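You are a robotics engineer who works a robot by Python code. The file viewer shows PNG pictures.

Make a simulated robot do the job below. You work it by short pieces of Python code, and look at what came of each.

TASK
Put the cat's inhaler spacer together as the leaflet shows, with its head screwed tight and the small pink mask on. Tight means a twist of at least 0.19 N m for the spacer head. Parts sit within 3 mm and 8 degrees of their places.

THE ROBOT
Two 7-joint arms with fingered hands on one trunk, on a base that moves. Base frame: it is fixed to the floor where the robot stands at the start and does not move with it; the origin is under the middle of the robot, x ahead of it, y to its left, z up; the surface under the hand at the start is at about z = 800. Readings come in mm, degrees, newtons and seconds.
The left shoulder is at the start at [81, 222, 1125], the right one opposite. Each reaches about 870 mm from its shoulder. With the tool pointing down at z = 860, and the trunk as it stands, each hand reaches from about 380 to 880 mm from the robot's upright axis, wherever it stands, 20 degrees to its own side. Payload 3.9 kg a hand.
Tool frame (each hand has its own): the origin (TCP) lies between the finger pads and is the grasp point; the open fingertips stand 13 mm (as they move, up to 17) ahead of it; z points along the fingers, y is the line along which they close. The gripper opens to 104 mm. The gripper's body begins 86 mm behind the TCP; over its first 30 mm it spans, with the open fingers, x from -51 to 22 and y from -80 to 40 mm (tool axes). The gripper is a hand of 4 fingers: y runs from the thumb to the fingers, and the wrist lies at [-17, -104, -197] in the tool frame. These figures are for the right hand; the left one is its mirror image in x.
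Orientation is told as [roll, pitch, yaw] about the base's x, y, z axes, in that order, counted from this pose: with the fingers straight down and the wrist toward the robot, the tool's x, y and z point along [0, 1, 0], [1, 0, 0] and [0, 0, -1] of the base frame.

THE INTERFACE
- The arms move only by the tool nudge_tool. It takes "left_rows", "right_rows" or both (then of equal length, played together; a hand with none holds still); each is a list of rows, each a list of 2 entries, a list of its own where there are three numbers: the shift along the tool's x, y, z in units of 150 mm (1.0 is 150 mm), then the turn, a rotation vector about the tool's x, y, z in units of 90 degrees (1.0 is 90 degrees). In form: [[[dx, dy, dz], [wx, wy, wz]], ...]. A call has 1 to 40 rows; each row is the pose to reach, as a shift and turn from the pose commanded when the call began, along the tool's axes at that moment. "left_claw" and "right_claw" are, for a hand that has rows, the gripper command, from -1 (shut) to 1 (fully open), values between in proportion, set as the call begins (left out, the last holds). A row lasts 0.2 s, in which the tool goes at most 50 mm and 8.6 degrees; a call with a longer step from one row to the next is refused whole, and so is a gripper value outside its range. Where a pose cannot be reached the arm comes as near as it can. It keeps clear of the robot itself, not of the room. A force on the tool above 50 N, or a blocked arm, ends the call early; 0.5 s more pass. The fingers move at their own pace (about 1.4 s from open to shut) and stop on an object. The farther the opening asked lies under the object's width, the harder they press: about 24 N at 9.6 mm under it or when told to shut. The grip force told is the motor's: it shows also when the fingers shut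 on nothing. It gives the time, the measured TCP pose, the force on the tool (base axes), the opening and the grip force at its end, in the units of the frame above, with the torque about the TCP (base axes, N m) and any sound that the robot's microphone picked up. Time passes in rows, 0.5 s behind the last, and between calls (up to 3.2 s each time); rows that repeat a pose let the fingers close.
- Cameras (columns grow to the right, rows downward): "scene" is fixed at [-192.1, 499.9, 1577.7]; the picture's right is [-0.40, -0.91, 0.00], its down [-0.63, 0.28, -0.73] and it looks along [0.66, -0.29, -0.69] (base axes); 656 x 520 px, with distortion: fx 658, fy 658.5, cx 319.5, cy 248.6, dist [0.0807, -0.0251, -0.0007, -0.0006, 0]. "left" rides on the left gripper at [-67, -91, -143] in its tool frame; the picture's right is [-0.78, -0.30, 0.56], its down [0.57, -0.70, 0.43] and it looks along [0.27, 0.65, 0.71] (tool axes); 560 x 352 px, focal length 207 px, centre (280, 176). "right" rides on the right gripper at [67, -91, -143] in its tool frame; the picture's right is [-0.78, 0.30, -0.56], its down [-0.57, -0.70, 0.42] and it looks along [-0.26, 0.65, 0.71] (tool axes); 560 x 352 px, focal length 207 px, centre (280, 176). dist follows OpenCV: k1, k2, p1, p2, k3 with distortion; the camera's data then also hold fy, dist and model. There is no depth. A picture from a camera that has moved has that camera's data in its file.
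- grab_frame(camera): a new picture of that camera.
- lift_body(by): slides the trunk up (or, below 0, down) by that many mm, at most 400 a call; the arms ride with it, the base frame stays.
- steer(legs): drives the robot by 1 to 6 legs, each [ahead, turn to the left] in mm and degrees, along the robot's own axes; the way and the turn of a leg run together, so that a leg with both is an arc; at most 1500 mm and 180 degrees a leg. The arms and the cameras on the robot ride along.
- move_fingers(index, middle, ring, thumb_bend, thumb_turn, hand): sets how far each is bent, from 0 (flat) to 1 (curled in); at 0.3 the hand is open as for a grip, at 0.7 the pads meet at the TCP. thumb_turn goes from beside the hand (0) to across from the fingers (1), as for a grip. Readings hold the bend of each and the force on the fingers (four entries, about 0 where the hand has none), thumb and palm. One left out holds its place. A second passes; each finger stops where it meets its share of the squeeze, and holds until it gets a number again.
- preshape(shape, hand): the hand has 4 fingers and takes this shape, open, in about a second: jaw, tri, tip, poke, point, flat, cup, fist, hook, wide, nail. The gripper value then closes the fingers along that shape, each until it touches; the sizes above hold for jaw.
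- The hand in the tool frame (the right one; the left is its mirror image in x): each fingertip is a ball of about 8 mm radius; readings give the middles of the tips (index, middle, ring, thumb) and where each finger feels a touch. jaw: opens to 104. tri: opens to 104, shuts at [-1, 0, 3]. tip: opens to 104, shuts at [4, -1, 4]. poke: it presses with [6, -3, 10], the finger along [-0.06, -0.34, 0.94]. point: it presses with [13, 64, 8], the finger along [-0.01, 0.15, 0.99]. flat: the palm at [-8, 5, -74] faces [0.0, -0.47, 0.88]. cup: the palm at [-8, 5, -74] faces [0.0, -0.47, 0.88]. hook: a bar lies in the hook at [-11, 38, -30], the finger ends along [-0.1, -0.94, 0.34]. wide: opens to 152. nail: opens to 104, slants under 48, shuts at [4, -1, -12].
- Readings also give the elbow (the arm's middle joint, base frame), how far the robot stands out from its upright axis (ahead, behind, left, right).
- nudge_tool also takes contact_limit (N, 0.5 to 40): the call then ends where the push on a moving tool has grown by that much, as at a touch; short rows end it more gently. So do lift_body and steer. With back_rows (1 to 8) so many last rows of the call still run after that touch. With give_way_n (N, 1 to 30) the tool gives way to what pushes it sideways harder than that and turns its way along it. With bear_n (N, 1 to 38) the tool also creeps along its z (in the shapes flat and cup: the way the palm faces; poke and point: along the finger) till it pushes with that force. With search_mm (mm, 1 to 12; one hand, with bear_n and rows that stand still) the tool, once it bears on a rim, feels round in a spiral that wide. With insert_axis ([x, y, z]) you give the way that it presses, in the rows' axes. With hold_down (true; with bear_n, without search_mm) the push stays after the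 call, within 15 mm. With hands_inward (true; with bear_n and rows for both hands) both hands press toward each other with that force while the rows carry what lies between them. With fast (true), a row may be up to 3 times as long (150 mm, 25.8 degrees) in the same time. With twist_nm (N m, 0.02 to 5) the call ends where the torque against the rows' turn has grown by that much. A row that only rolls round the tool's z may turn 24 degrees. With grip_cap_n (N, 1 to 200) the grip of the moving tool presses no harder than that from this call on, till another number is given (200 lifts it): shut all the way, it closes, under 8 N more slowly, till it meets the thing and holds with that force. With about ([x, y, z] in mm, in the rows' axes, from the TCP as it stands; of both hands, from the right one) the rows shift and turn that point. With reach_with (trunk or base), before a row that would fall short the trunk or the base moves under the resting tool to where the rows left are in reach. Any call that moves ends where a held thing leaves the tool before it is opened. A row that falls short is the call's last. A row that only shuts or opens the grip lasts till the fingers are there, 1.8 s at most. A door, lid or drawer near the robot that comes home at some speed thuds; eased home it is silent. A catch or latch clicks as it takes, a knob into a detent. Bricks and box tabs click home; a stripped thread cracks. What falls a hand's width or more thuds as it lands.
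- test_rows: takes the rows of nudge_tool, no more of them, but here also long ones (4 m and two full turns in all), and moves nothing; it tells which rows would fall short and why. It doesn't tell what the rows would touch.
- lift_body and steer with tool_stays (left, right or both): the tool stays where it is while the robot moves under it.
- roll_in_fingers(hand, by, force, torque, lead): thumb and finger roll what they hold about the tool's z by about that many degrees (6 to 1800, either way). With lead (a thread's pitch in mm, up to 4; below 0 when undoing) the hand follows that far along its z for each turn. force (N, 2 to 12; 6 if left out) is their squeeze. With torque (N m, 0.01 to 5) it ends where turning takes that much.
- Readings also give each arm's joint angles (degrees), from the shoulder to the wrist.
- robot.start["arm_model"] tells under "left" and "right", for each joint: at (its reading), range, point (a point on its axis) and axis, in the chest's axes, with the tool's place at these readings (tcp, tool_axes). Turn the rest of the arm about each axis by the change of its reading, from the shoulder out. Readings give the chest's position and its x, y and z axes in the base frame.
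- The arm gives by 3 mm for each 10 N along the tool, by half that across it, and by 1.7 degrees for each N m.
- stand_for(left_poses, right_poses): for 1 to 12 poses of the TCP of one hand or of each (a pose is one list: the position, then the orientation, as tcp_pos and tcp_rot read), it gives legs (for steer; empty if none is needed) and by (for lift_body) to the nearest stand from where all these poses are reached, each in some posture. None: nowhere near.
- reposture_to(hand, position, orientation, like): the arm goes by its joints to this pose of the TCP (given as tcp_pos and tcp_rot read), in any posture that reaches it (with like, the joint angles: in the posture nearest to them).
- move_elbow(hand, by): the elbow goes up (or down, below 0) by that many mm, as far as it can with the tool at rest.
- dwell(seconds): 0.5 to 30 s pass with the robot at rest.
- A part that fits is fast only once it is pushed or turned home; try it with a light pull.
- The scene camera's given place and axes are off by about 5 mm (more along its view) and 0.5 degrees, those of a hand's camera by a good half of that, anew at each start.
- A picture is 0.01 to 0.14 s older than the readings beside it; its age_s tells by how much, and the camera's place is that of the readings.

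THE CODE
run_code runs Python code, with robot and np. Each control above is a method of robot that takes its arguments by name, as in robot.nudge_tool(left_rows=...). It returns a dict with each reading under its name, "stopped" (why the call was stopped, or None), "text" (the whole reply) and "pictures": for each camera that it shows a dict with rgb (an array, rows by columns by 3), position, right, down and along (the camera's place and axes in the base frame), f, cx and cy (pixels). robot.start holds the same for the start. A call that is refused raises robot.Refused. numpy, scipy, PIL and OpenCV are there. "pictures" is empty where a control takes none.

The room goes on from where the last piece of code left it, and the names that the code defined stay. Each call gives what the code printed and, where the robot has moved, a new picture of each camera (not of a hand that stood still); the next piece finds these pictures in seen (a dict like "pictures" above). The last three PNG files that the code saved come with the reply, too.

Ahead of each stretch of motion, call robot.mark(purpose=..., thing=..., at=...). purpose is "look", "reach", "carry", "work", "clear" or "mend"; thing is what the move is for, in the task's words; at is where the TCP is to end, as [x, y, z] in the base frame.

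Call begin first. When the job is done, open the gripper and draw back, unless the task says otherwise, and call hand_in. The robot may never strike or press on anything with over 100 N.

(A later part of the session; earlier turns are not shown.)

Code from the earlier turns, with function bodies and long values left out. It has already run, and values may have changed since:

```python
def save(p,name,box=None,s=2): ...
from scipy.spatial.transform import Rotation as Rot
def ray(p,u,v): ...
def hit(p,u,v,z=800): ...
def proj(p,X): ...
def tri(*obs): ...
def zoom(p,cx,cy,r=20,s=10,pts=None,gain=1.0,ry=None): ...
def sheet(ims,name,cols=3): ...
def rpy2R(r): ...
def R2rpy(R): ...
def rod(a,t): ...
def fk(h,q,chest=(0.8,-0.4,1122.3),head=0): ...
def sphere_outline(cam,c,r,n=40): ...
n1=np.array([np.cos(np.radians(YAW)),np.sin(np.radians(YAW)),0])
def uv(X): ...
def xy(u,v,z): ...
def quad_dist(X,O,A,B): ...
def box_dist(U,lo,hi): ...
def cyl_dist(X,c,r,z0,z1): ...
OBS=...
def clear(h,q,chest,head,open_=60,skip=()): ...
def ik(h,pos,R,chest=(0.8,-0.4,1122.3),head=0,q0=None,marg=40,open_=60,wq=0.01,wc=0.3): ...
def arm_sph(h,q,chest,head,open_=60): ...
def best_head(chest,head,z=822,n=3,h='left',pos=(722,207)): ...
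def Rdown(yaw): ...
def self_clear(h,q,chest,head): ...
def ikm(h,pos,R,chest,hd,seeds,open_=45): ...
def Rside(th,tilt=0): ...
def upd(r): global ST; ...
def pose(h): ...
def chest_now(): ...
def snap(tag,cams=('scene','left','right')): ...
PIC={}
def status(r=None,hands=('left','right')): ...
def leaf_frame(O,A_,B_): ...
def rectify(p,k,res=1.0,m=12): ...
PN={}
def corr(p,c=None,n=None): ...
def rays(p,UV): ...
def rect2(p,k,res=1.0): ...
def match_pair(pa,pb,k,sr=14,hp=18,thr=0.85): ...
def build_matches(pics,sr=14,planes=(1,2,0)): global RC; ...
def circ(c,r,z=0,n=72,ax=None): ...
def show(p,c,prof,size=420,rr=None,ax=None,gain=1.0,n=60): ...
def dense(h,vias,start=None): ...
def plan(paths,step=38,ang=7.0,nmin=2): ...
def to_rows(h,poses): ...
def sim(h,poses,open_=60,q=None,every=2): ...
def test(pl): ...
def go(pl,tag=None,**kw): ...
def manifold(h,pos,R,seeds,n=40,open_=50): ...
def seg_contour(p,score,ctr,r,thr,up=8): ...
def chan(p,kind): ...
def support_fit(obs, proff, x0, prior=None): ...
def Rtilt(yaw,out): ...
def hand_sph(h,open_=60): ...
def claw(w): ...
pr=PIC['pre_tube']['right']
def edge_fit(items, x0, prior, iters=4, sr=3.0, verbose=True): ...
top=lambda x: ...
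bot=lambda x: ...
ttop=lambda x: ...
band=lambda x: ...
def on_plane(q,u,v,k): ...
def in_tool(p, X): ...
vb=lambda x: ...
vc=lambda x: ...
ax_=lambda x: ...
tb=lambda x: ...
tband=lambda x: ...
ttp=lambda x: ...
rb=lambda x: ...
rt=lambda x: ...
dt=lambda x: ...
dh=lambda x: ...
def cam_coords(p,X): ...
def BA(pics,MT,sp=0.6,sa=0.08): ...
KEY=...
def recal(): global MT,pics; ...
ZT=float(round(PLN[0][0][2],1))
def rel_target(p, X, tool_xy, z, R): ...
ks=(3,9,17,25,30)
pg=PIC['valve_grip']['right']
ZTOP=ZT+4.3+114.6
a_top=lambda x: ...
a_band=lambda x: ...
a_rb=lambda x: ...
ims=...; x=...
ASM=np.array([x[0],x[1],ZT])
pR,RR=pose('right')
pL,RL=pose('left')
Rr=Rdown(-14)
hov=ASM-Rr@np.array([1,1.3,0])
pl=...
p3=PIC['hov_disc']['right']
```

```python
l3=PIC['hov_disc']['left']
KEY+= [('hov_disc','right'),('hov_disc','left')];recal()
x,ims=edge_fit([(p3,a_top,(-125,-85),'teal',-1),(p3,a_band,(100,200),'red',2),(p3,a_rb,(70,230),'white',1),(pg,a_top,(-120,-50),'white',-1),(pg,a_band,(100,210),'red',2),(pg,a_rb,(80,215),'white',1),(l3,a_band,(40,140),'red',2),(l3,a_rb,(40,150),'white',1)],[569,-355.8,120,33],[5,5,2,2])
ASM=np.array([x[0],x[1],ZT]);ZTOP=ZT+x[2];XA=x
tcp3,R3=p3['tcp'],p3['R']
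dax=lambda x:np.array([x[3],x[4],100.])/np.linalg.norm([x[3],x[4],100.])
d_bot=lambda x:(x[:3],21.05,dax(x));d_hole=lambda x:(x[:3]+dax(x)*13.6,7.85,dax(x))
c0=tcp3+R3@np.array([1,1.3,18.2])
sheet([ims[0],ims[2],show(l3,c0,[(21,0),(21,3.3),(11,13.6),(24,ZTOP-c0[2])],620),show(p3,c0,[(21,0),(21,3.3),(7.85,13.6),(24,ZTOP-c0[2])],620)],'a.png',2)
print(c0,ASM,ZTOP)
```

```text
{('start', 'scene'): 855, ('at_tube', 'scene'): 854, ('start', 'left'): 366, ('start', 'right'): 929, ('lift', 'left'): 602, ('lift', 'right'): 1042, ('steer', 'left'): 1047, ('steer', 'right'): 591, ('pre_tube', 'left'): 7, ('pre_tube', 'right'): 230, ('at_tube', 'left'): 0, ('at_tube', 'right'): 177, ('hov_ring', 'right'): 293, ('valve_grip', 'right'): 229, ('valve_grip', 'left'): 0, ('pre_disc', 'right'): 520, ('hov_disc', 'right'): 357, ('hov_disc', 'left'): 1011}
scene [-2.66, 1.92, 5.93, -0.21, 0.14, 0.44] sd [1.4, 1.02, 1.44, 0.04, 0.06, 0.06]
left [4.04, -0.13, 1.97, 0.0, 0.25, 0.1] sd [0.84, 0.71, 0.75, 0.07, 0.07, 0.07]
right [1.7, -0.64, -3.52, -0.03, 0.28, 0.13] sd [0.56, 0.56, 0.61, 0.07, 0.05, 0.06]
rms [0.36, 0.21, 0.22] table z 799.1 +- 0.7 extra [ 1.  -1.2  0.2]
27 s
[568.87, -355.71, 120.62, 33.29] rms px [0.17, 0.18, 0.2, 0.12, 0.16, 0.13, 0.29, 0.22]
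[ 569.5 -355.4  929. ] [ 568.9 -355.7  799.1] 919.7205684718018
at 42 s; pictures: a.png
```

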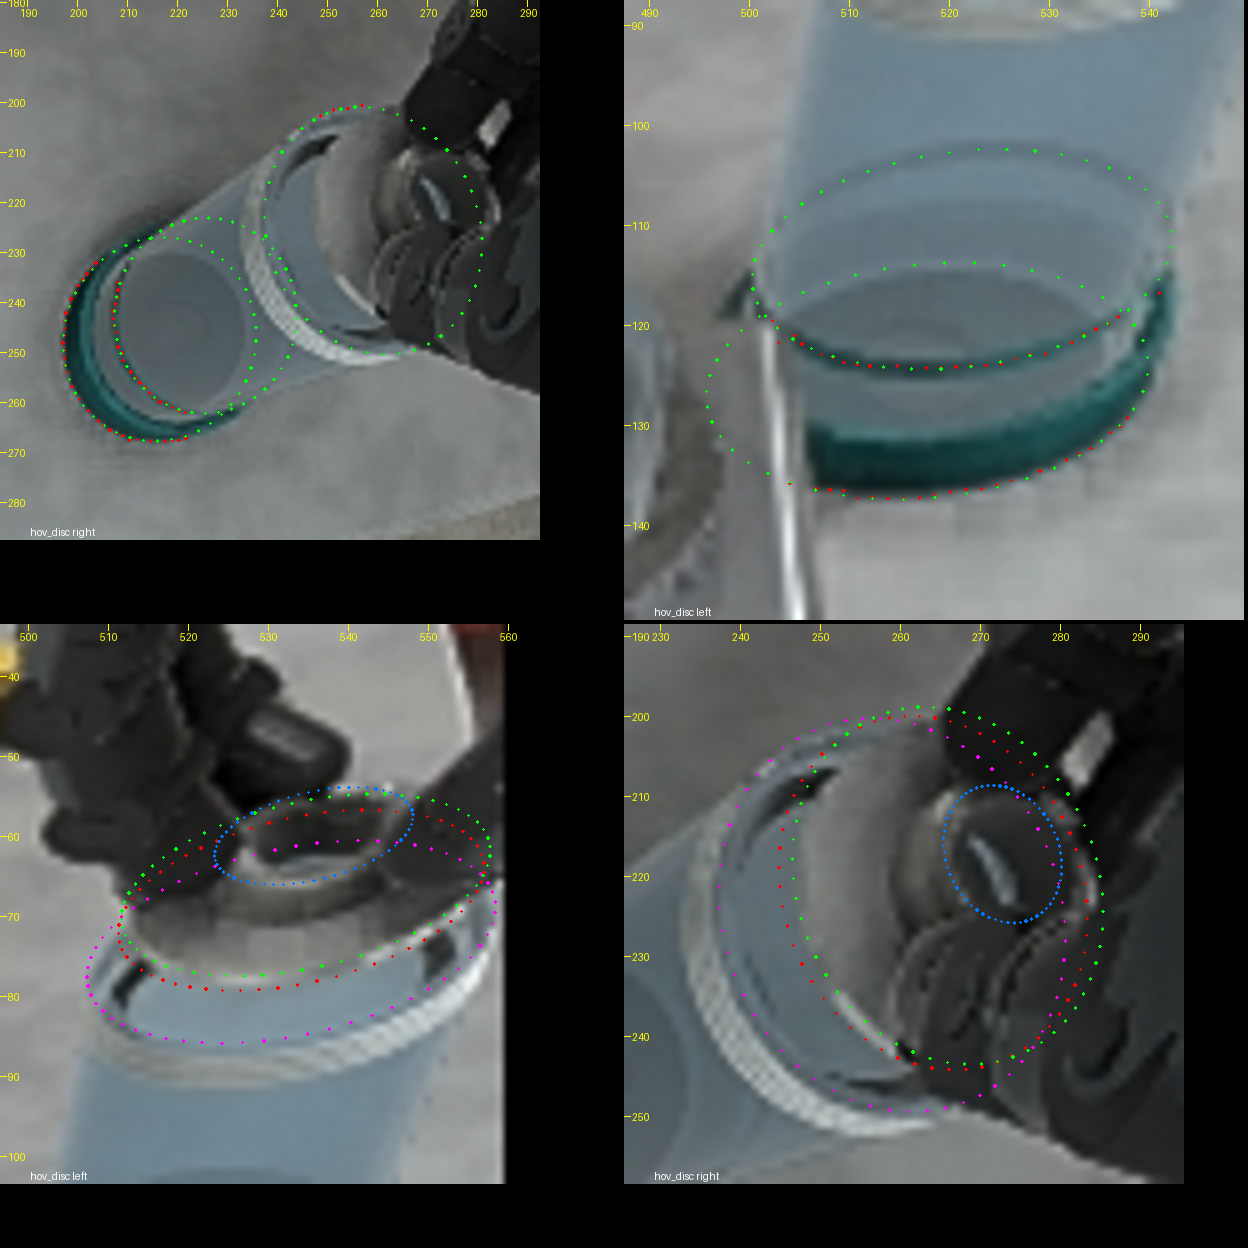

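```python
d_bot=lambda x:(x[:3]+dax(x)*0.4,21.05,dax(x))
x,ims=edge_fit([(p3,d_bot,(125,235),'teal',1),(p3,d_hole,(150,380),'white',1),(l3,d_bot,(50,130),'teal',1),(l3,d_hole,(50,140),'white',1)],[*(c0+[-0.5,-1,0.5]),0,0],[4,4,3,4,4],sr=2.2)
sheet(ims,'a.png',2);XD=x
print('disc bottom',x[:3],'in tool',in_tool(p3,x[:3]),'tilt',np.degrees(x[3:]/100),'offset to tube',ASM[:2]-x[:2],'height over rim',x[2]-ZTOP)
```

```text
[569.25, -358.73, 927.65, -0.76, 4.9] rms px [0.19, 0.53, 0.31, 0.47]
disc bottom [ 569.2 -358.7  927.6] in tool [-2.1  1.9 18.7] tilt [-0.4  2.8] offset to tube [-0.4  3. ] height over rim 7.926271680282412
at 42 s; pictures: a.png
```

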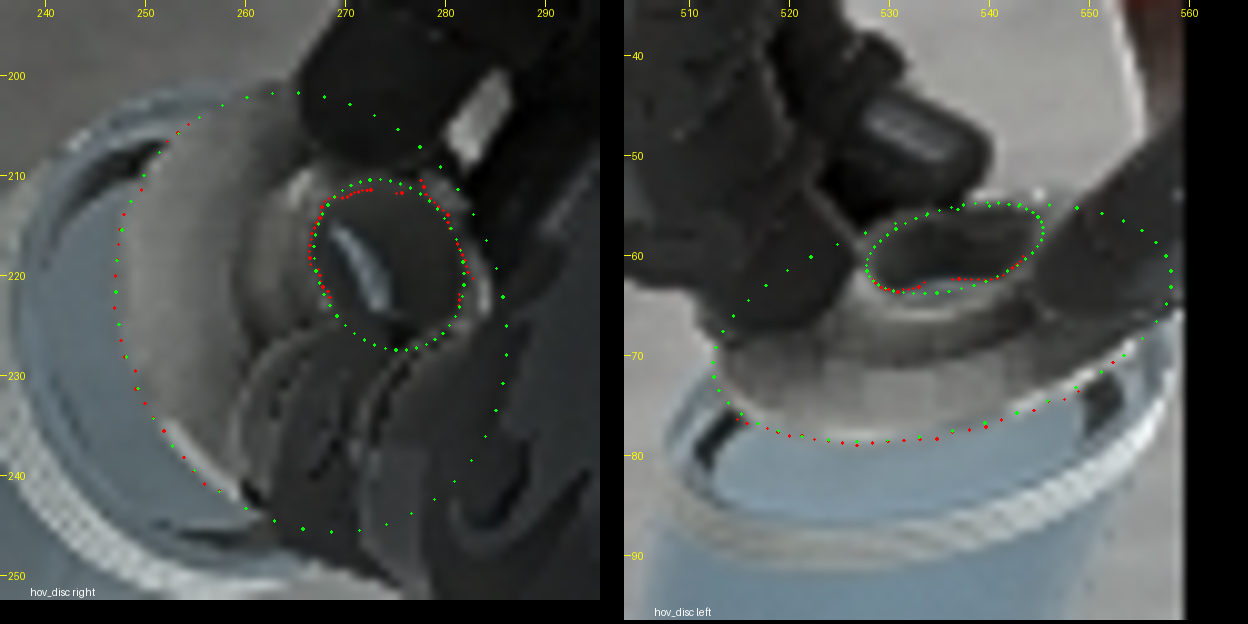

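```python
pR,RR=pose('right');d=np.array([-0.4,2.7,0])
robot.mark(purpose='carry',thing='white valve disc into the tube',at=[568,-353,933])
r=go({'right':[(pR+d*f+[0,0,-k],RR) for f,k in ((0.6,1.5),(1,4),(1,5.5))]},'hov_disc2')
p4=PIC['hov_disc2']['right'];l4=PIC['hov_disc2']['left']
PN[('hov_disc2','left')]=PN[('hov_disc','left')]
def fit_disc(p4,l4,c0,tl=(0,2)):
    a_t=lambda x:([x[5],x[6],ZTOP],24.1,None);a_b=lambda x:([x[5],x[6],ZT+33.3],24.1,None);a_r=lambda x:([x[5],x[6],ZT],27.1,None)
    x,ims=edge_fit([(p4,d_bot,(125,235),'teal',1),(p4,d_hole,(150,380),'white',1),(p4,a_t,(-125,-85),'teal',-1),(p4,a_b,(100,200),'red',2),(p4,a_r,(70,230),'white',1)],[*c0,*tl,ASM[0],ASM[1]],[4,4,0.3,2,2,4,4],sr=2.2)
    print('right cam: disc',x[:3],'tilt',np.degrees(x[3:5]/100),'offset to tube',x[5:7]-x[:2],'over rim',x[2]-ZTOP)
    x2,im2=edge_fit([(l4,d_bot,(50,130),'teal',1),(l4,d_hole,(50,140),'white',1),(l4,a_b,(40,140),'red',2),(l4,a_r,(40,120),'white',1)],[*c0,*tl,ASM[0],ASM[1]],[4,4,0.3,1,1,4,4],sr=2.2)
    print('left cam: disc',x2[:3],'offset to tube',x2[5:7]-x2[:2])
    return ims+im2
ims=fit_disc(p4,l4,p4['tcp']+p4['R']@np.array([-1.8,1.7,18.4]))
sheet([zoom(p4,262,225,35,9),zoom(l4,528,72,32,10)]+ims,'a.png',2)
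```

```text
stopped: None t 43.4
  * left_touch : [[-5.6, 10.7, 3.0], [7.5, 9.1, 4.7], None, [0.2, -15.2, 2.3]]
  * right_touch : [[5.0, 10.9, 5.8], [-6.6, 8.1, 3.2], None, [-1.3, -9.5, 4.9]]
  * right joints allow a turn about the tool's z of : [130.0, -20.0]
right pos [567.8, -353.3, 941.3] rot [-0.3, 0.1, -13.8] F [0.9, -0.2, 1.3] T [0.0, 0.01, 0.0] w 12.5 gf 5.7 tri
   q [62.9, 56.9, -58.9, 89.9, -122.2, 61.2, -138.4] elbow [157.0, -491.8, 1164.3] ff [4.3, 1.6, 0.0, 0.0, 4.7, 0.1] {'leaf1': 367, 'leaf2': 179, 'wall': 404, 'table': 130, 'abs': 68, 'mask': 333}
   tips [[8.7, 15.9, 4.5], [-10.7, 12.6, 3.9], [-29.3, -4.7, -63.8], [-0.1, -15.5, 2.4]]
chest [  21.7   -4.2 1197.2] -21.9
[567.28, -354.81, 923.02, 4.73, -0.37, 568.11, -355.75] rms px [0.46, 0.55, 0.16, 0.25, 0.17]
right cam: disc [ 567.3 -354.8  923. ] tilt [ 2.7 -0.2] offset to tube [ 0.8 -0.9] over rim 3.2945288841328875
[567.67, -354.46, 922.92, 0.25, 2.07, 568.5, -355.76] rms px [0.27, 0.46, 0.3, 0.18]
left cam: disc [ 567.7 -354.5  922.9] offset to tube [ 0.8 -1.3]
at 43 s; pictures: scene, right, a.png
```

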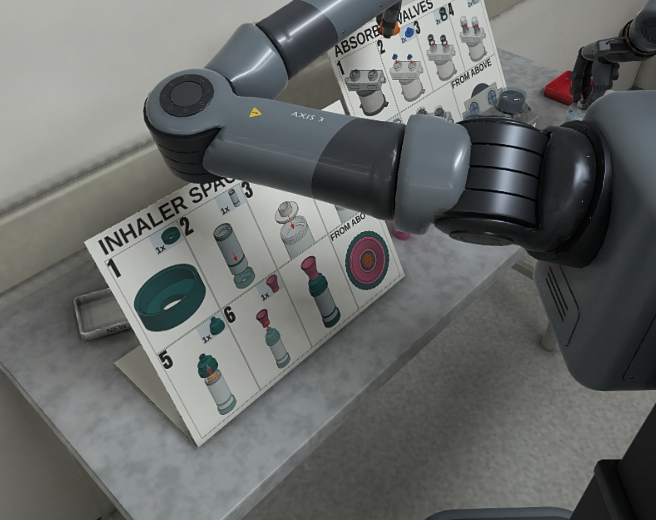

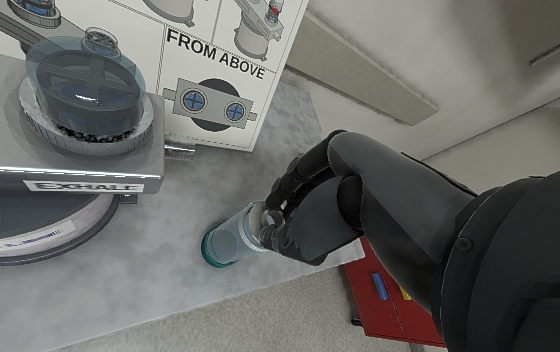

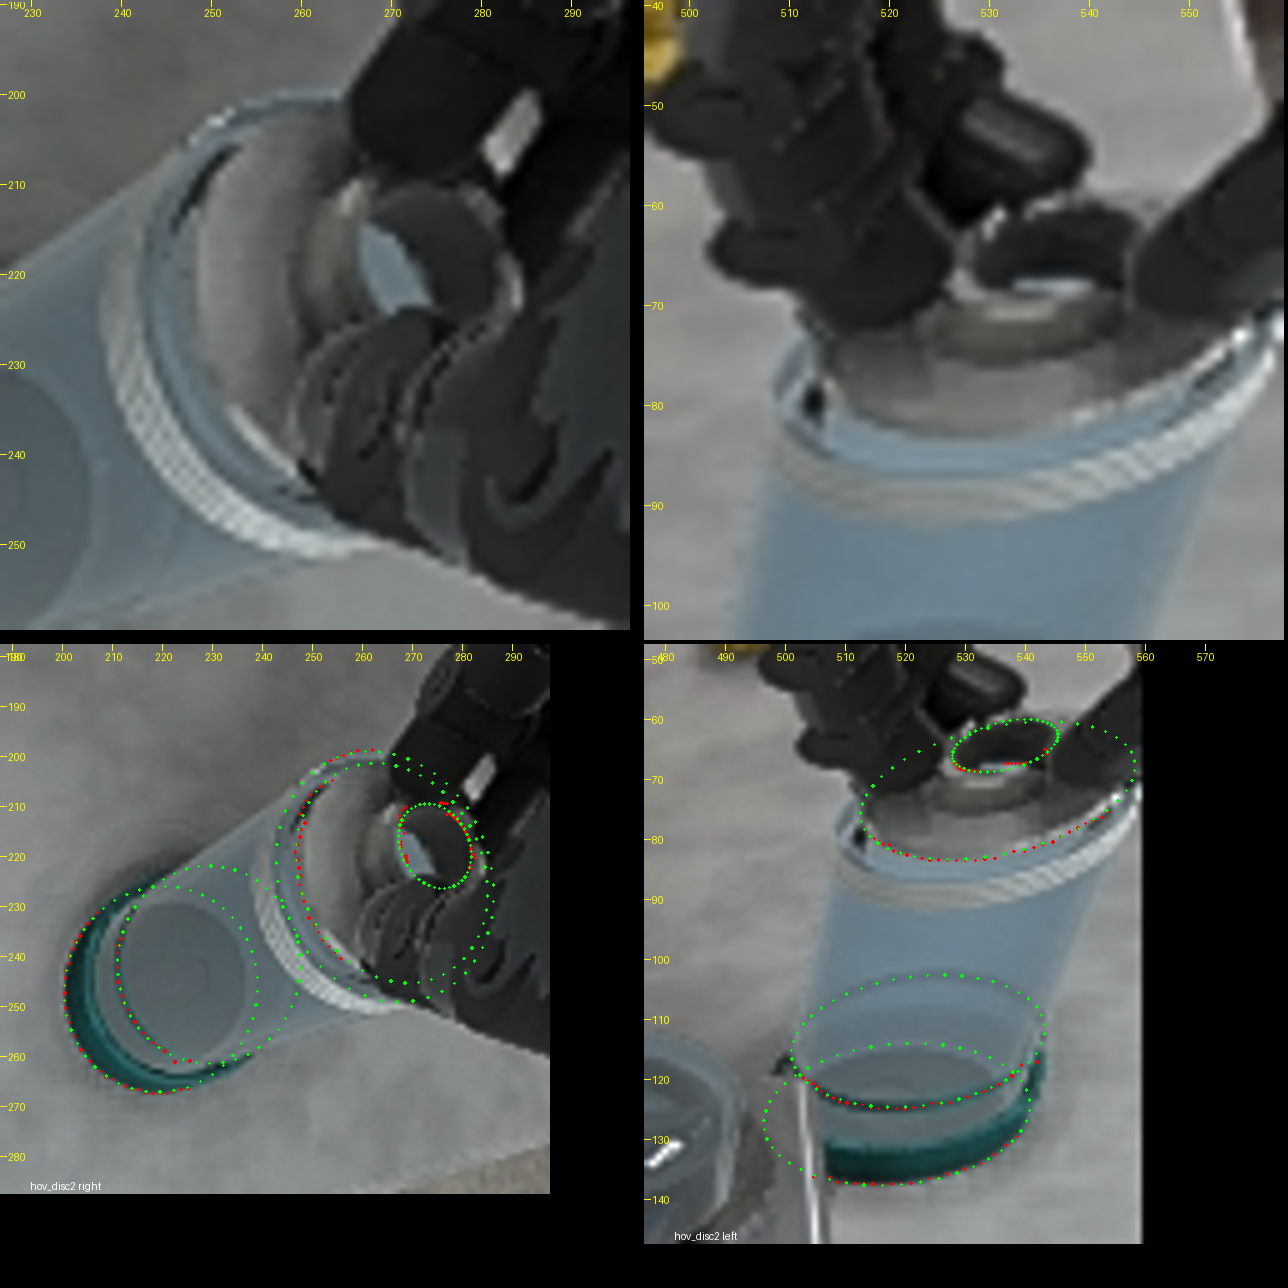

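```python
pR,RR=pose('right');d=np.array([0.6,-0.6,0])
r=go({'right':[(pR+d*f+[0,0,-k],RR) for f,k in ((1,1),(1,2.5),(1,4),(1,5.5),(1,7),(1,8.5),(1,10),(1,11.5),(1,12.5))]},'disc_in',contact_limit=2)
p5=PIC['disc_in']['right'];l5=PIC['disc_in']['left']
sheet([zoom(p5,262,225,35,9),zoom(l5,528,72,32,10)],'a.png',2)
```

```text
stopped: stopped in row 9 (right hand): the force on the tool changed by as much as was asked; the commanded pose now lies on the row's line, as far along as the tool got t 46.1
  * left_touch : [[-5.9, 11.0, 4.1], [7.0, 8.9, 5.2], None, [-1.0, -14.8, 2.2]]
  * right_touch : [[5.1, 11.8, 5.3], [-6.9, 8.0, 3.7], None, [-1.1, -10.8, 6.1]]
  * right joints allow a turn about the tool's z of : [130.0, -20.0]
  * stopped in row 9 (right hand) : the force on the tool changed by as much as was asked; the commanded pose now lies on the row's line, as far along as the tool got
right pos [568.2, -353.4, 929.1] rot [-0.3, 0.1, -13.8] F [0.0, 0.6, 0.6] T [0.02, 0.01, -0.01] w 13.0 gf 6.7 tri
   q [62.2, 56.4, -59.5, 89.4, -122.9, 60.2, -138.1] elbow [156.4, -494.5, 1161.4] ff [4.5, 2.2, 0.0, 0.0, 6.2, 0.0] {'leaf1': 364, 'leaf2': 173, 'wall': 405, 'table': 119, 'abs': 67, 'mask': 326}
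   tips [[8.7, 15.9, 4.5], [-10.7, 12.6, 3.9], [-29.3, -4.7, -63.8], [-0.1, -15.5, 2.4]]
chest [  21.7   -4.2 1197.2] -21.9
at 46 s; pictures: scene, right, a.png
```

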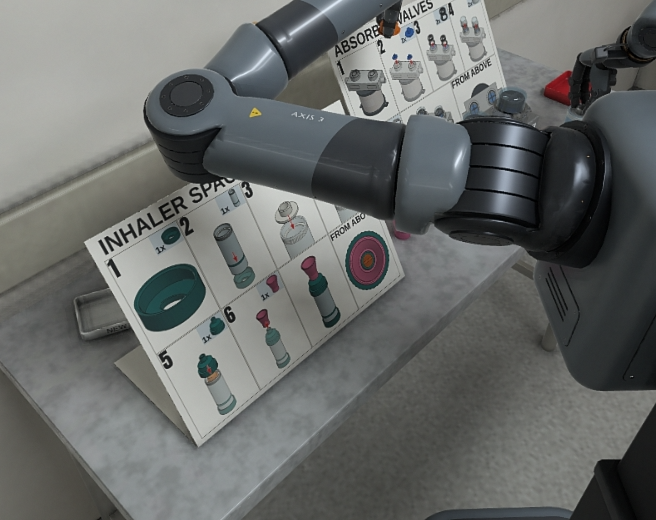

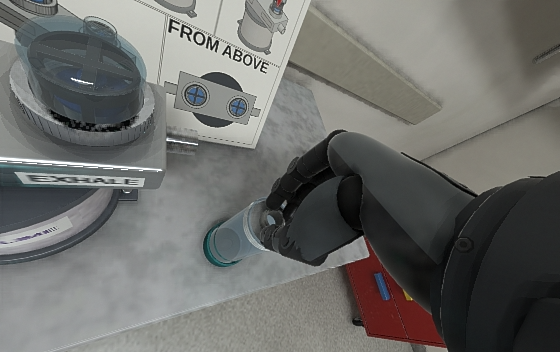

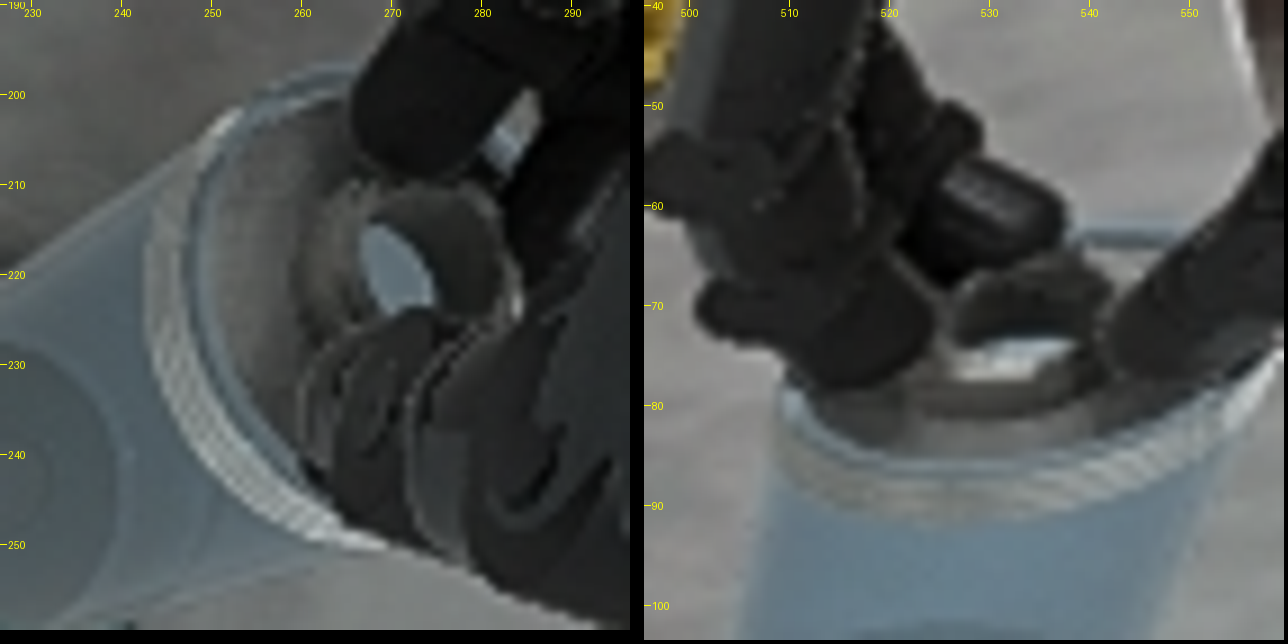

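```python
pR,RR=pose('right')
robot.mark(purpose='work',thing='press the white valve disc onto its ledge',at=[568,-353,928])
r=go({'right':[(pR+[0,0,-k],RR) for k in (1,2,3)]},'disc_press',contact_limit=5)
p5=PIC['disc_press']['right'];l5=PIC['disc_press']['left']
sheet([zoom(p5,262,225,35,9),zoom(l5,528,72,32,10)],'a.png',2)
```

```text
stopped: None t 47.2
  * left_touch : [[-5.8, 10.7, 4.5], [7.8, 9.3, 5.3], None, [-1.0, -14.9, 1.1]]
  * right_touch : [[5.2, 10.1, 4.5], [-11.0, 12.1, 7.0], None, [0.5, -12.4, 7.1]]
  * right joints allow a turn about the tool's z of : [130.0, -20.0]
right pos [568.6, -353.6, 928.7] rot [-0.3, 0.0, -13.8] F [-0.2, -0.8, 4.6] T [-0.03, 0.02, 0.01] w 11.4 gf 7.8 tri
   q [62.2, 56.3, -59.5, 89.2, -123.1, 60.0, -138.2] elbow [156.4, -494.5, 1161.4] ff [4.7, 5.3, 0.0, 0.0, 9.5, 0.0] {'leaf1': 364, 'leaf2': 173, 'wall': 404, 'table': 119, 'abs': 68, 'mask': 326}
   tips [[8.7, 15.9, 4.5], [-10.7, 12.6, 3.9], [-30.4, -5.5, -64.5], [-0.5, -15.7, 2.7]]
chest [  21.3   -4.  1197.2] -21.9
at 47 s; pictures: scene, a.png
```

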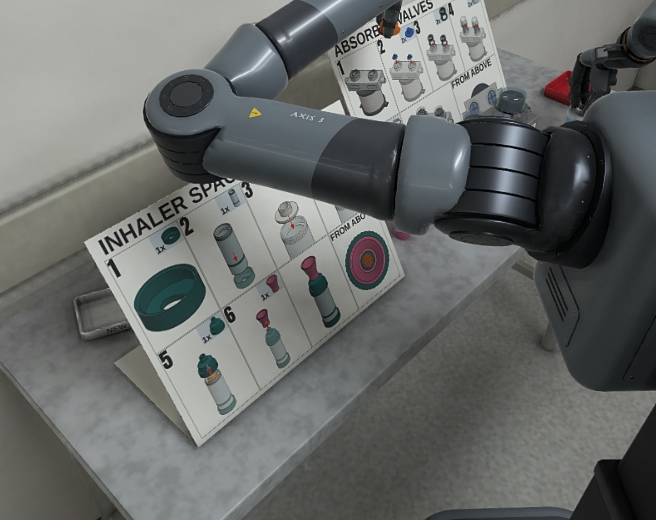

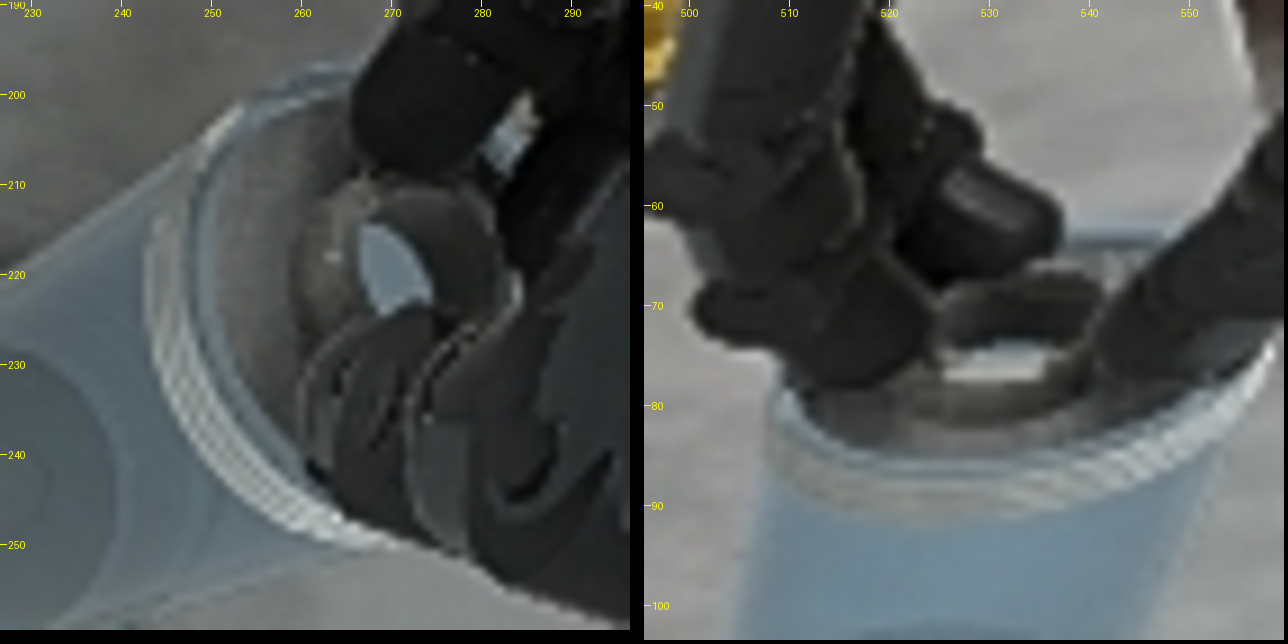

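```python
robot.mark(purpose='clear',thing='white valve disc',at=[568,-354,965])
pR,RR=pose('right')
r=go({'right':[(pR+[0,0,k],RR) for k in (2,3.6)]},None)
pR,RR=pose('right')
r=go({'right':[(pR+[0,0,k],RR) for k in (0.5,1.5,3,6,12,22,32,38)]},'disc_rel',right_claw=claw(18.5))
p5=PIC['disc_rel']['right'];l5=PIC['disc_rel']['left']
sheet([zoom(p5,250,228,45,7),zoom(l5,528,72,32,10)],'a.png',2)
```

```text
stopped: None t 48.1
  * left_touch : [[-6.4, 10.8, 4.8], [7.2, 8.6, 5.3], None, [-0.9, -14.6, 1.7]]
  * right_touch : [[4.0, 9.7, 4.9], [-6.1, 7.8, 4.7], None, [0.2, -10.9, 6.3]]
  * right joints allow a turn about the tool's z of : [130.0, -20.0]
right pos [569.0, -352.5, 930.8] rot [-0.3, 0.1, -13.8] F [0.2, 0.2, 0.4] T [0.0, 0.06, -0.01] w 12.2 gf 5.4 tri
   q [62.3, 56.3, -59.5, 89.2, -122.9, 60.2, -138.2] elbow [156.4, -494.5, 1161.4] ff [4.5, 1.9, 0.0, 0.0, 6.1, 0.0] {'leaf1': 364, 'leaf2': 173, 'wall': 404, 'table': 120, 'abs': 68, 'mask': 326}
   tips [[7.8, 14.2, 4.0], [-10.7, 12.6, 3.9], [-30.4, -5.5, -64.5], [-0.2, -15.4, 3.1]]
chest [  21.8   -4.3 1197.2] -21.9
stopped: None t 50.9
  * left_touch : [[-6.1, 10.6, 4.0], [6.8, 9.7, 5.1], None, [-0.4, -14.0, 1.6]]
  * right joints allow a turn about the tool's z of : [130.0, -20.0]
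right pos [567.7, -354.4, 969.5] rot [-0.3, 0.1, -13.8] F [0.4, 0.6, 0.7] T [0.01, -0.01, -0.01] w 17.3 gf 0.0 tri
   q [65.0, 58.0, -57.9, 90.4, -119.7, 63.5, -139.4] elbow [158.9, -496.4, 1176.5] ff [0.0, 0.1, 0.1, 0.1, 0.0, 0.0] {'leaf1': 374, 'leaf2': 191, 'wall': 404, 'table': 158, 'abs': 77, 'mask': 352}
   tips [[7.8, 17.1, 3.6], [-10.4, 16.7, 3.3], [-30.2, -6.9, -54.3], [0.3, -18.7, 2.9]]
chest [  21.8   -4.2 1197.2] -21.9
at 51 s; pictures: scene, right, a.png
```

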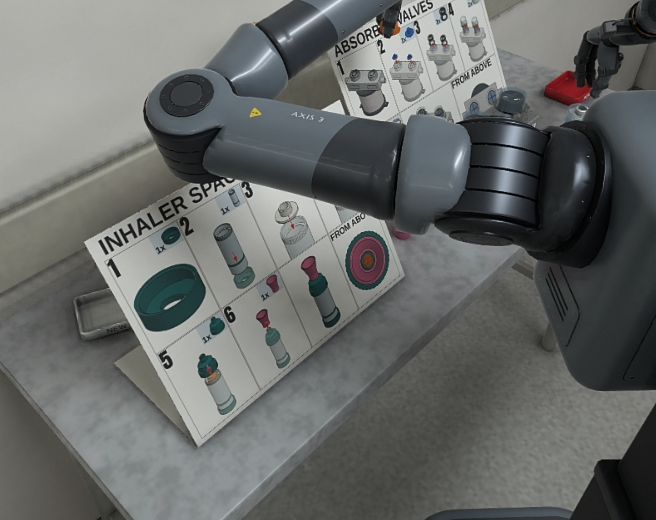

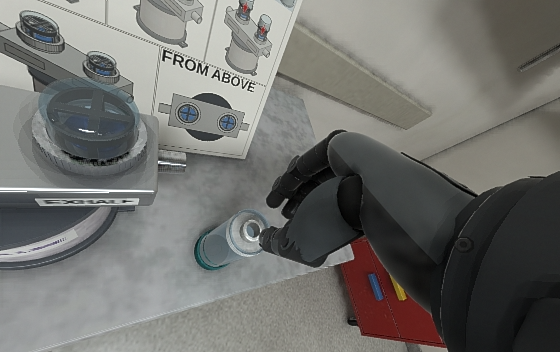

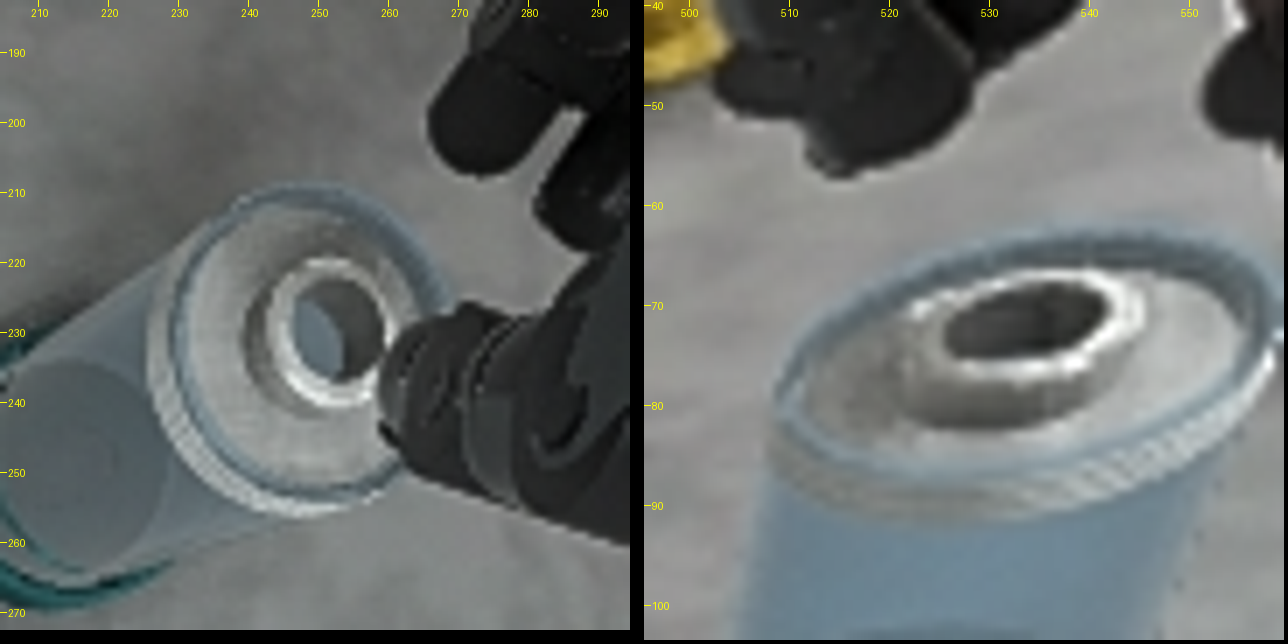

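```python
PN[('disc_rel','left')]=PN[('hov_disc','left')]
f_top=lambda x:([x[0],x[1],x[2]],24.1,None)
dx2=lambda x:np.array([x[5],x[6],100.])/np.linalg.norm([x[5],x[6],100.])
f_hole=lambda x:([x[0],x[1],x[3]],7.85,dx2(x));f_pl=lambda x:([x[0],x[1],x[4]],21.1,dx2(x))
f_rb=lambda x:([x[0],x[1],ZT],27.1,None)
x,ims=edge_fit([(p5,f_top,(-130,-20),'teal',-1),(p5,f_hole,(0,360),'white',1),(p5,f_pl,(-100,-10),'white',-1),(p5,f_rb,(70,230),'white',1),(l5,f_top,(-150,-70),'teal',-1),(l5,f_hole,(0,360),'white',1),(l5,f_pl,(-100,-10),'white',-1),(l5,f_rb,(40,120),'white',1)],[ASM[0],ASM[1],919.7,924,914,0,0],[4,4,3,3,3,5,5],sr=2)
print('rim',x[2],'boss top - rim',x[3]-x[2],'plate top - rim',x[4]-x[2],'tilt',np.degrees(x[5:]/100))
ASM=np.array([x[0],x[1],ZT]);ZTOP=x[2];ZBOSS=x[3]
x2,im2=edge_fit([(pg,f_top,(-120,-50),'white',-1),(pg,lambda x:([x[0],x[1],x[3]],x[4],None),(-120,-30),'white',1),(pg,f_rb,(80,215),'white',1),(pr if False else pg,lambda x:([x[0],x[1],x[5]],x[6],None),(-120,-30),'white',-1)],[569,-355.7,919.7,911,21.7,909,19],[3,3,2,3,.3,3,1],sr=2)
print('ledge top - rim',x2[3]-x2[2])
sheet(ims+im2,'a.png',3)
```

```text
[568.68, -355.34, 919.38, 923.09, 913.57, -0.62, -3.26] rms px [0.19, 0.19, 0.32, 0.17, 0.21, 0.14, 0.31, 0.23]
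rim 919.3821550237835 boss top - rim 3.7085067435249357 plate top - rim -5.807620435796707 tilt [-0.4 -1.9]
[568.83, -355.76, 919.73, 909.34, 21.51, 907.07, 18.56] rms px [0.1, 0.16, 0.14, 0.2]
ledge top - rim -10.386636918179192
at 51 s; pictures: a.png
```

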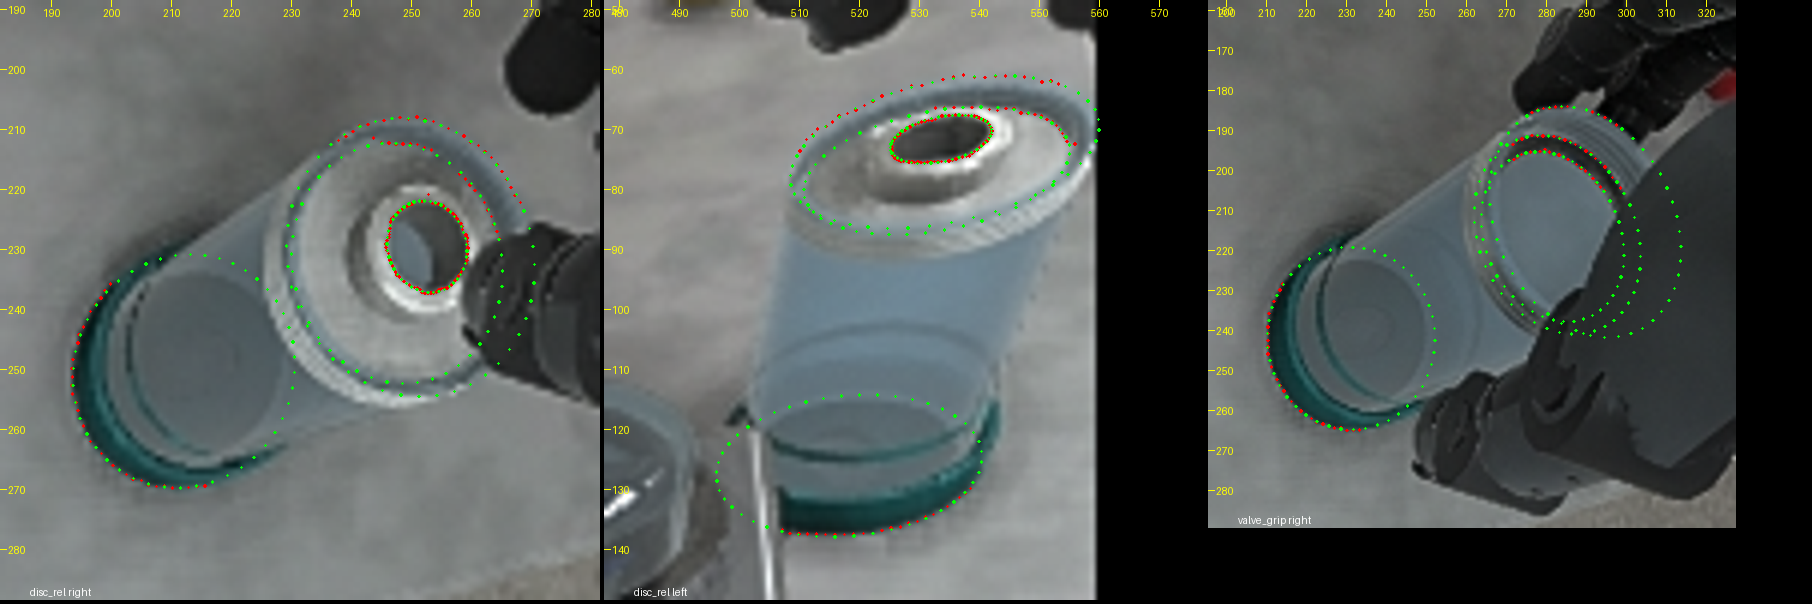

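```python
del OBS['mask'];OBS['mask']=lambda X:cyl_dist(X,(523,28),23,ZT,850)
OBS['asm']=lambda X:cyl_dist(X,ASM,25,ZT,ZTOP+4)
gH=np.array([ASM[0],ASM[1],855.])
for th in (30,45,60):
    print('hold',th);manifold('right',gH,Rside(th,12),None,30,30)
def slerpR(A_,B_,f): return A_@Rot.from_rotvec(f*Rot.from_matrix(A_.T@B_).as_rotvec()).as_matrix()
pR,RR=pose('right')
for th in (30,45,60):
    RH=Rside(th,12);pre=gH-RH[:,2]*62
    pl=plan({'right':[(pR+[-35,-30,0],slerpR(RR,RH,0.3)),(pre+[-15,-10,55],slerpR(RR,RH,0.75)),(pre,RH),(gH,RH)]})
    print('path',th);sim('right',pl['right'],48,every=3);test(pl)
```

```text
hold 30
   [  60.   55. -111.   85.  -54.  -53. -125.] elb [ 146. -491. 1126.] [405, 148, 443, 15, 79, 326, -4] 253
   [  32.   53.  -71.   83.  -68.  -36. -139.] elb [  70. -479. 1044.] [405, 148, 443, 15, 79, 326, -4] 236
   [   6.   29.  -26.   82.  -99.   -7. -148.] elb [  11. -377.  942.] [405, 148, 443, 15, 79, 326, -4] 148
   [   4.   25.  -20.   82. -115.   -2. -137.] elb [   9. -361.  934.] [405, 148, 443, 15, 79, 326, -4] 134
   [ -1.   8. -18.  87. -26.  -4. 116.] elb [  14. -277.  910.] [360, 148, 443, 15, 79, 321, -4] 54
   [  64.   55. -102.  101.  143.   55.   33.] elb [ 156. -491. 1145.] [386, 148, 443, 15, 79, 326, -4] 255
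   [ 52.  57. -87. 102. 140.  49.  25.] elb [ 122. -497. 1113.] [394, 148, 443, 15, 79, 326, -4] 251
   [ 11.  40. -30.  99. 152.  19. -27.] elb [  16. -426.  976.] [405, 148, 443, 15, 79, 326, -4] 192
   [  8.  35. -24.  96. 162.  14. -43.] elb [  10. -405.  960.] [405, 148, 443, 15, 79, 326, -4] 175
   [   4.   27.  -16.   89. -162.    6.  -88.] elb [   6. -370.  939.] [405, 148, 443, 15, 79, 326, -4] 144
   [ -0.  10. -15.  83. -58.   1. 150.] elb [  14. -285.  911.] [386, 148, 443, 15, 79, 326, -4] 61
   [ -0.   7. -10.  81. -75.   5. 164.] elb [  17. -275.  909.] [400, 148, 443, 15, 79, 326, -4] 51
hold 45
   [  65.   55. -114.   76.  -79.  -44. -101.] elb [ 155. -492. 1147.] [420, 141, 436, 15, 84, 330, -4] 256
   [  34.   55.  -64.   77. -113.  -21.  -96.] elb [  75. -489. 1062.] [420, 141, 436, 15, 84, 330, -4] 245
   [  26.   52.  -50.   79. -134.  -13.  -85.] elb [  56. -477. 1037.] [420, 141, 436, 15, 84, 330, -4] 235
   [  21.   49.  -39.   83. -162.   -7.  -63.] elb [  43. -466. 1019.] [420, 141, 436, 15, 84, 330, -4] 225
   [  4.  18. -14.  96.  61. -19.  40.] elb [  18. -332.  923.] [420, 141, 436, 15, 84, 330, -4] 104
   [ 90. -18. 144.  87.   3. -84. -46.] elb [ 305. -204. 1147.] [368, 141, 436, 15, 84, 330, -4] 155
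   [ 28.  55. -55.  97. 120.  16.  23.] elb [  55. -485. 1049.] [420, 141, 436, 15, 84, 330, -4] 243
   [ 20.  49. -41.  95. 136.   6.  -1.] elb [  37. -466. 1018.] [420, 141, 436, 15, 84, 330, -4] 226
   [  8.  31. -32.  89.  14.   1. 100.] elb [  16. -388.  948.] [412, 141, 436, 15, 84, 330, -4] 156
   [  8.  29. -30.  83. -16.   6. 128.] elb [  19. -379.  944.] [420, 141, 436, 15, 84, 330, -4] 147
hold 60
   [  76.   47. -131.   64.  -94.  -52.  -75.] elb [ 202. -467. 1171.] [425, 134, 430, 15, 90, 336, -4] 246
   [  57.   56.  -93.   66. -126.  -36.  -68.] elb [ 141. -493. 1125.] [425, 134, 430, 15, 90, 336, -4] 254
   [  40.   55.  -63.   72. -162.  -25.  -49.] elb [  98. -491. 1078.] [425, 134, 430, 15, 90, 336, -4] 247
   [ 23.  46. -35.  82. 141. -20. -10.] elb [  57. -461. 1016.] [425, 134, 430, 15, 90, 336, -4] 219
   [ 13.  28. -14.  86.  99. -32.  12.] elb [  45. -388.  951.] [425, 134, 430, 15, 90, 336, -4] 149
   [ 13.   2.  12.  86.  72. -55.   9.] elb [  86. -282.  921.] [425, 134, 430, 15, 90, 336, -4] 39
   [ 23. -17.  38.  84.  53. -72.  -0.] elb [ 152. -213.  946.] [373, 134, 430, 15, 90, 336, -4] 17
   [ 84.  -9. 139.  73. -10. -90. -45.] elb [ 304. -252. 1136.] [400, 134, 430, 15, 90, 336, -4] 172
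   [ 41.  57. -78.  86.  65.  25.  83.] elb [  91. -494. 1080.] [425, 134, 430, 15, 90, 336, -4] 250
   [ 31.  53. -65.  84.  45.  20.  96.] elb [  70. -479. 1045.] [425, 134, 430, 15, 90, 336, -4] 236
   [ 17.  34. -33.  69. -29.  27. 145.] elb [  53. -411.  968.] [425, 134, 430, 15, 90, 336, -4] 170
   [  21.  -11.   39.   64. -115.   67.  160.] elb [ 134. -241.  935.] [400, 134, 430, 15, 90, 336, -4] 16
path 30
0 [ 565.4 -356.6  969.5] [  64.   59.  -57.   91. -119.   62. -138.] 0.0 elb [ 150. -500. 1177.] [379, 172, 405, 158, 85, 354, 39] 263
3 [ 540.6 -379.4  969.5] [  52.   70.  -52.  100. -117.   48. -127.] 0.0 elb [  82. -523. 1171.] [428, 206, 446, 156, 116, 374, 43] 279
6 [ 517.4 -390.5  961.1] [  38.   78.  -45.  107. -123.   31. -108.] 0.0 elb [  24. -529. 1165.] [452, 233, 478, 147, 131, 376, 47] 291
9 [ 502.1 -395.4  931.7] [  14.   70.  -28.  109. -143.   21.  -86.] 0.0 elb [ -25. -510. 1099.] [444, 241, 503, 119, 134, 368, 43] 271
12 [ 505.3 -392.8  894.1] [  -1.   48.  -16.  104. -156.   11.  -82.] 0.0 elb [ -52. -440.  997.] [431, 225, 509, 77, 122, 353, 46] 229
15 [ 561.5 -359.5  855.9] [   3.   28.  -16.   90. -162.    6.  -87.] 0.0 elb [  -1. -374.  941.] [402, 153, 449, 16, 73, 314, 14] 150
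16 [ 568.7 -355.3  855. ] [   4.   27.  -16.   89. -162.    6.  -88.] 0.0 elb [   6. -370.  939.] [400, 145, 441, 15, 68, 310, 14] 144
every row is in reach
right fingertips at the last pose, as now bent (base frame): [[582.0, -366.0, 861.0], [579.0, -368.0, 843.0], [514.0, -378.0, 836.0], [563.0, -337.0, 854.0]]
path 45
0 [ 565.  -356.6  969.5] [  64.   59.  -57.   91. -119.   62. -139.] 0.0 elb [ 149. -500. 1177.] [380, 172, 405, 158, 85, 355, 38] 263
3 [ 537.9 -379.5  969.5] [  51.   71.  -51.   98. -111.   46. -134.] 0.0 elb [  79. -523. 1169.] [439, 207, 447, 157, 114, 377, 41] 280
6 [ 519.1 -398.8  957.1] [  36.   77.  -46.   99.  -97.   24. -135.] 0.0 elb [  22. -528. 1155.] [464, 229, 476, 144, 141, 387, 45] 290
9 [ 510.8 -408.2  924.8] [  11.   62.  -29.   94.  -74.   14. -163.] 0.0 elb [ -22. -492. 1058.] [461, 227, 494, 109, 145, 384, 43] 267
12 [ 521.8 -401.   874.2] [  -1.   22.   -3.   86.  -90.   28. -170.] 11.8 elb [ -13. -348.  929.] [441, 199, 488, 57, 124, 362, 40] 130
15 [ 568.7 -355.3  855. ] [   5.   20.  -12.   80.  -90.   19. -170.] 12.8 elb [  22. -343.  927.] [402, 137, 429, 24, 69, 314, 11] 113
right hand would fall short: row 12, 13, 14, 15, 16 (row 12: joint 7 at its end (1 is at the shoulder); short by 6.0 mm and 3.0 degrees; another posture of the arm reaches the last pose; with reach_with the robot looks for a place from which the rows are in reach)
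right fingertips at the last pose, as now bent (base frame): [[585.0, -362.0, 861.0], [582.0, -365.0, 843.0], [522.0, -391.0, 836.0], [558.0, -339.0, 854.0]]
path 60
0 [ 564.8 -356.5  969.5] [  64.   59.  -57.   91. -119.   62. -139.] 0.0 elb [ 149. -500. 1177.] [380, 172, 405, 157, 84, 356, 38] 263
3 [ 536.3 -379.   969.5] [  51.   70.  -50.   95. -105.   47. -142.] 0.0 elb [  81. -522. 1166.] [446, 206, 447, 156, 111, 380, 38] 279
6 [ 526.4 -404.1  956.8] [  33.   70.  -41.   91.  -81.   32. -159.] 0.0 elb [  34. -520. 1125.] [475, 220, 468, 141, 138, 397, 42] 281
9 [ 523.4 -417.8  924.3] [  12.   40.   -7.   83.  -90.   46. -170.] 6.9 elb [  19. -436.  984.] [476, 214, 479, 108, 152, 397, 42] 201
12 [ 535.6 -410.   872.3] [   8.   24.    0.   77.  -90.   45. -170.] 26.3 elb [  29. -371.  940.] [455, 183, 470, 52, 130, 374, 37] 136
15 [ 568.7 -355.3  855. ] [  11.   22.   -8.   75.  -90.   37. -170.] 25.5 elb [  46. -361.  937.] [405, 130, 420, 31, 72, 318, 7] 122
right hand would fall short: row 10, 11, 12, 13, 14, 15, 16 (row 10: joint 7 at its end (1 is at the shoulder); short by 8.0 mm and 5.0 degrees; another posture of the arm reaches the last pose; with reach_with the robot looks for a place from which the rows are in reach)
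right fingertips at the last pose, as now bent (base frame): [[587.0, -358.0, 861.0], [584.0, -361.0, 843.0], [533.0, -402.0, 836.0], [555.0, -343.0, 854.0]]
at 51 s; pictures: scene
```

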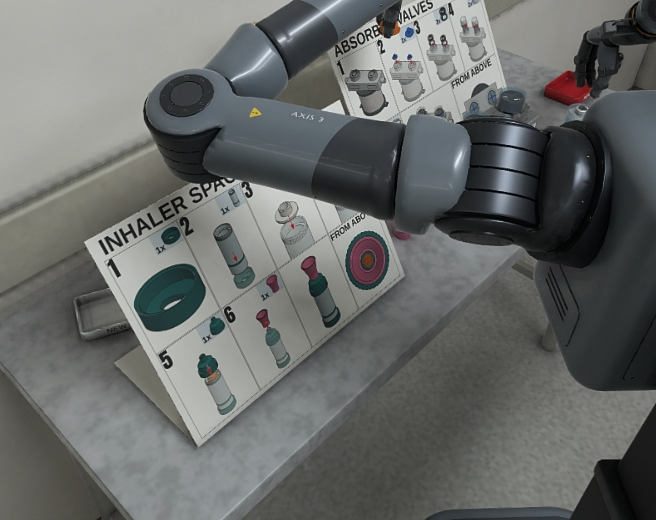

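```python
RH=Rside(32,12);gH=np.array([ASM[0],ASM[1],855.])-RH@np.array([0,-1.0,3.8]);pre=gH-RH[:,2]*52
pl=plan({'right':[(pR+[-35,-28,0],slerpR(RR,RH,0.3)),(pre+[-20,-12,52],slerpR(RR,RH,0.75)),(pre+[-6,-4,10],slerpR(RR,RH,0.97)),(pre,RH)]})
sim('right',pl['right'],42,every=3);test(pl)
robot.mark(purpose='reach',thing='spacer tube, to steady it',at=[566,-357,856])
r=go(pl,'pre_hold',right_claw=claw(70))
p6=PIC['pre_hold']['right']
show(p6,ASM,[(27.1,0),(24.1,33.3),(24.1,ZTOP-ZT),(11,ZBOSS-ZT)],1000).save('a.png')
```

```text
0 [ 565.3 -356.5  969.5] [  64.   59.  -57.   91. -119.   62. -138.] 0.0 elb [ 150. -500. 1177.] [379, 177, 408, 158, 83, 354, 36] 263
3 [ 539.7 -377.7  969.5] [  52.   70.  -51.  100. -117.   48. -127.] 0.0 elb [  81. -523. 1171.] [428, 210, 450, 157, 113, 375, 40] 279
6 [ 518.3 -390.   960. ] [  38.   78.  -45.  106. -121.   29. -110.] 0.0 elb [  23. -529. 1163.] [456, 234, 480, 146, 130, 378, 44] 291
9 [ 503.6 -396.8  926.9] [  14.   70.  -29.  107. -139.   18.  -90.] 0.0 elb [ -24. -509. 1096.] [450, 239, 504, 113, 135, 372, 39] 277
12 [ 512.6 -391.7  886.6] [   1.   47.  -18.  100. -150.    7.  -87.] 0.0 elb [ -43. -441.  995.] [435, 216, 503, 68, 119, 356, 38] 227
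14 [ 522.9 -385.1  866.6] [   0.   39.  -18.   94. -152.    2.  -88.] 0.0 elb [ -35. -412.  968.] [427, 199, 494, 46, 110, 346, 31] 198
every row is in reach
right fingertips at the last pose, as now bent (base frame): [[537.0, -396.0, 873.0], [534.0, -398.0, 854.0], [469.0, -409.0, 848.0], [516.0, -367.0, 865.0]]
stopped: None t 54.2
  * left_touch : [[-5.5, 10.8, 3.4], [7.7, 10.0, 5.2], None, [-0.2, -14.1, 2.0]]
  * right joints allow a turn about the tool's z of : [290.0, -140.0]
right pos [522.7, -383.8, 865.7] rot [78.0, 0.3, -57.9] F [-0.8, 0.0, -0.4] T [-0.01, 0.03, -0.03] w 71.1 gf 0.1 tri
   q [0.4, 39.6, -17.8, 94.7, -152.7, 2.6, -86.4] elbow [-38.3, -413.0, 964.2] ff [0.0, 0.1, 0.0, 0.0, 0.1, 0.0] {'leaf1': 425, 'leaf2': 199, 'wall': 493, 'table': 45, 'abs': 110, 'mask': 344, 'asm': 32}
   tips [[9.8, 41.4, 3.4], [-12.0, 42.5, 4.2], [-30.2, -6.9, -54.3], [0.9, -43.6, 2.6]]
chest [  21.3   -4.9 1196.2] -21.9
at 54 s; pictures: scene, right, a.png
```

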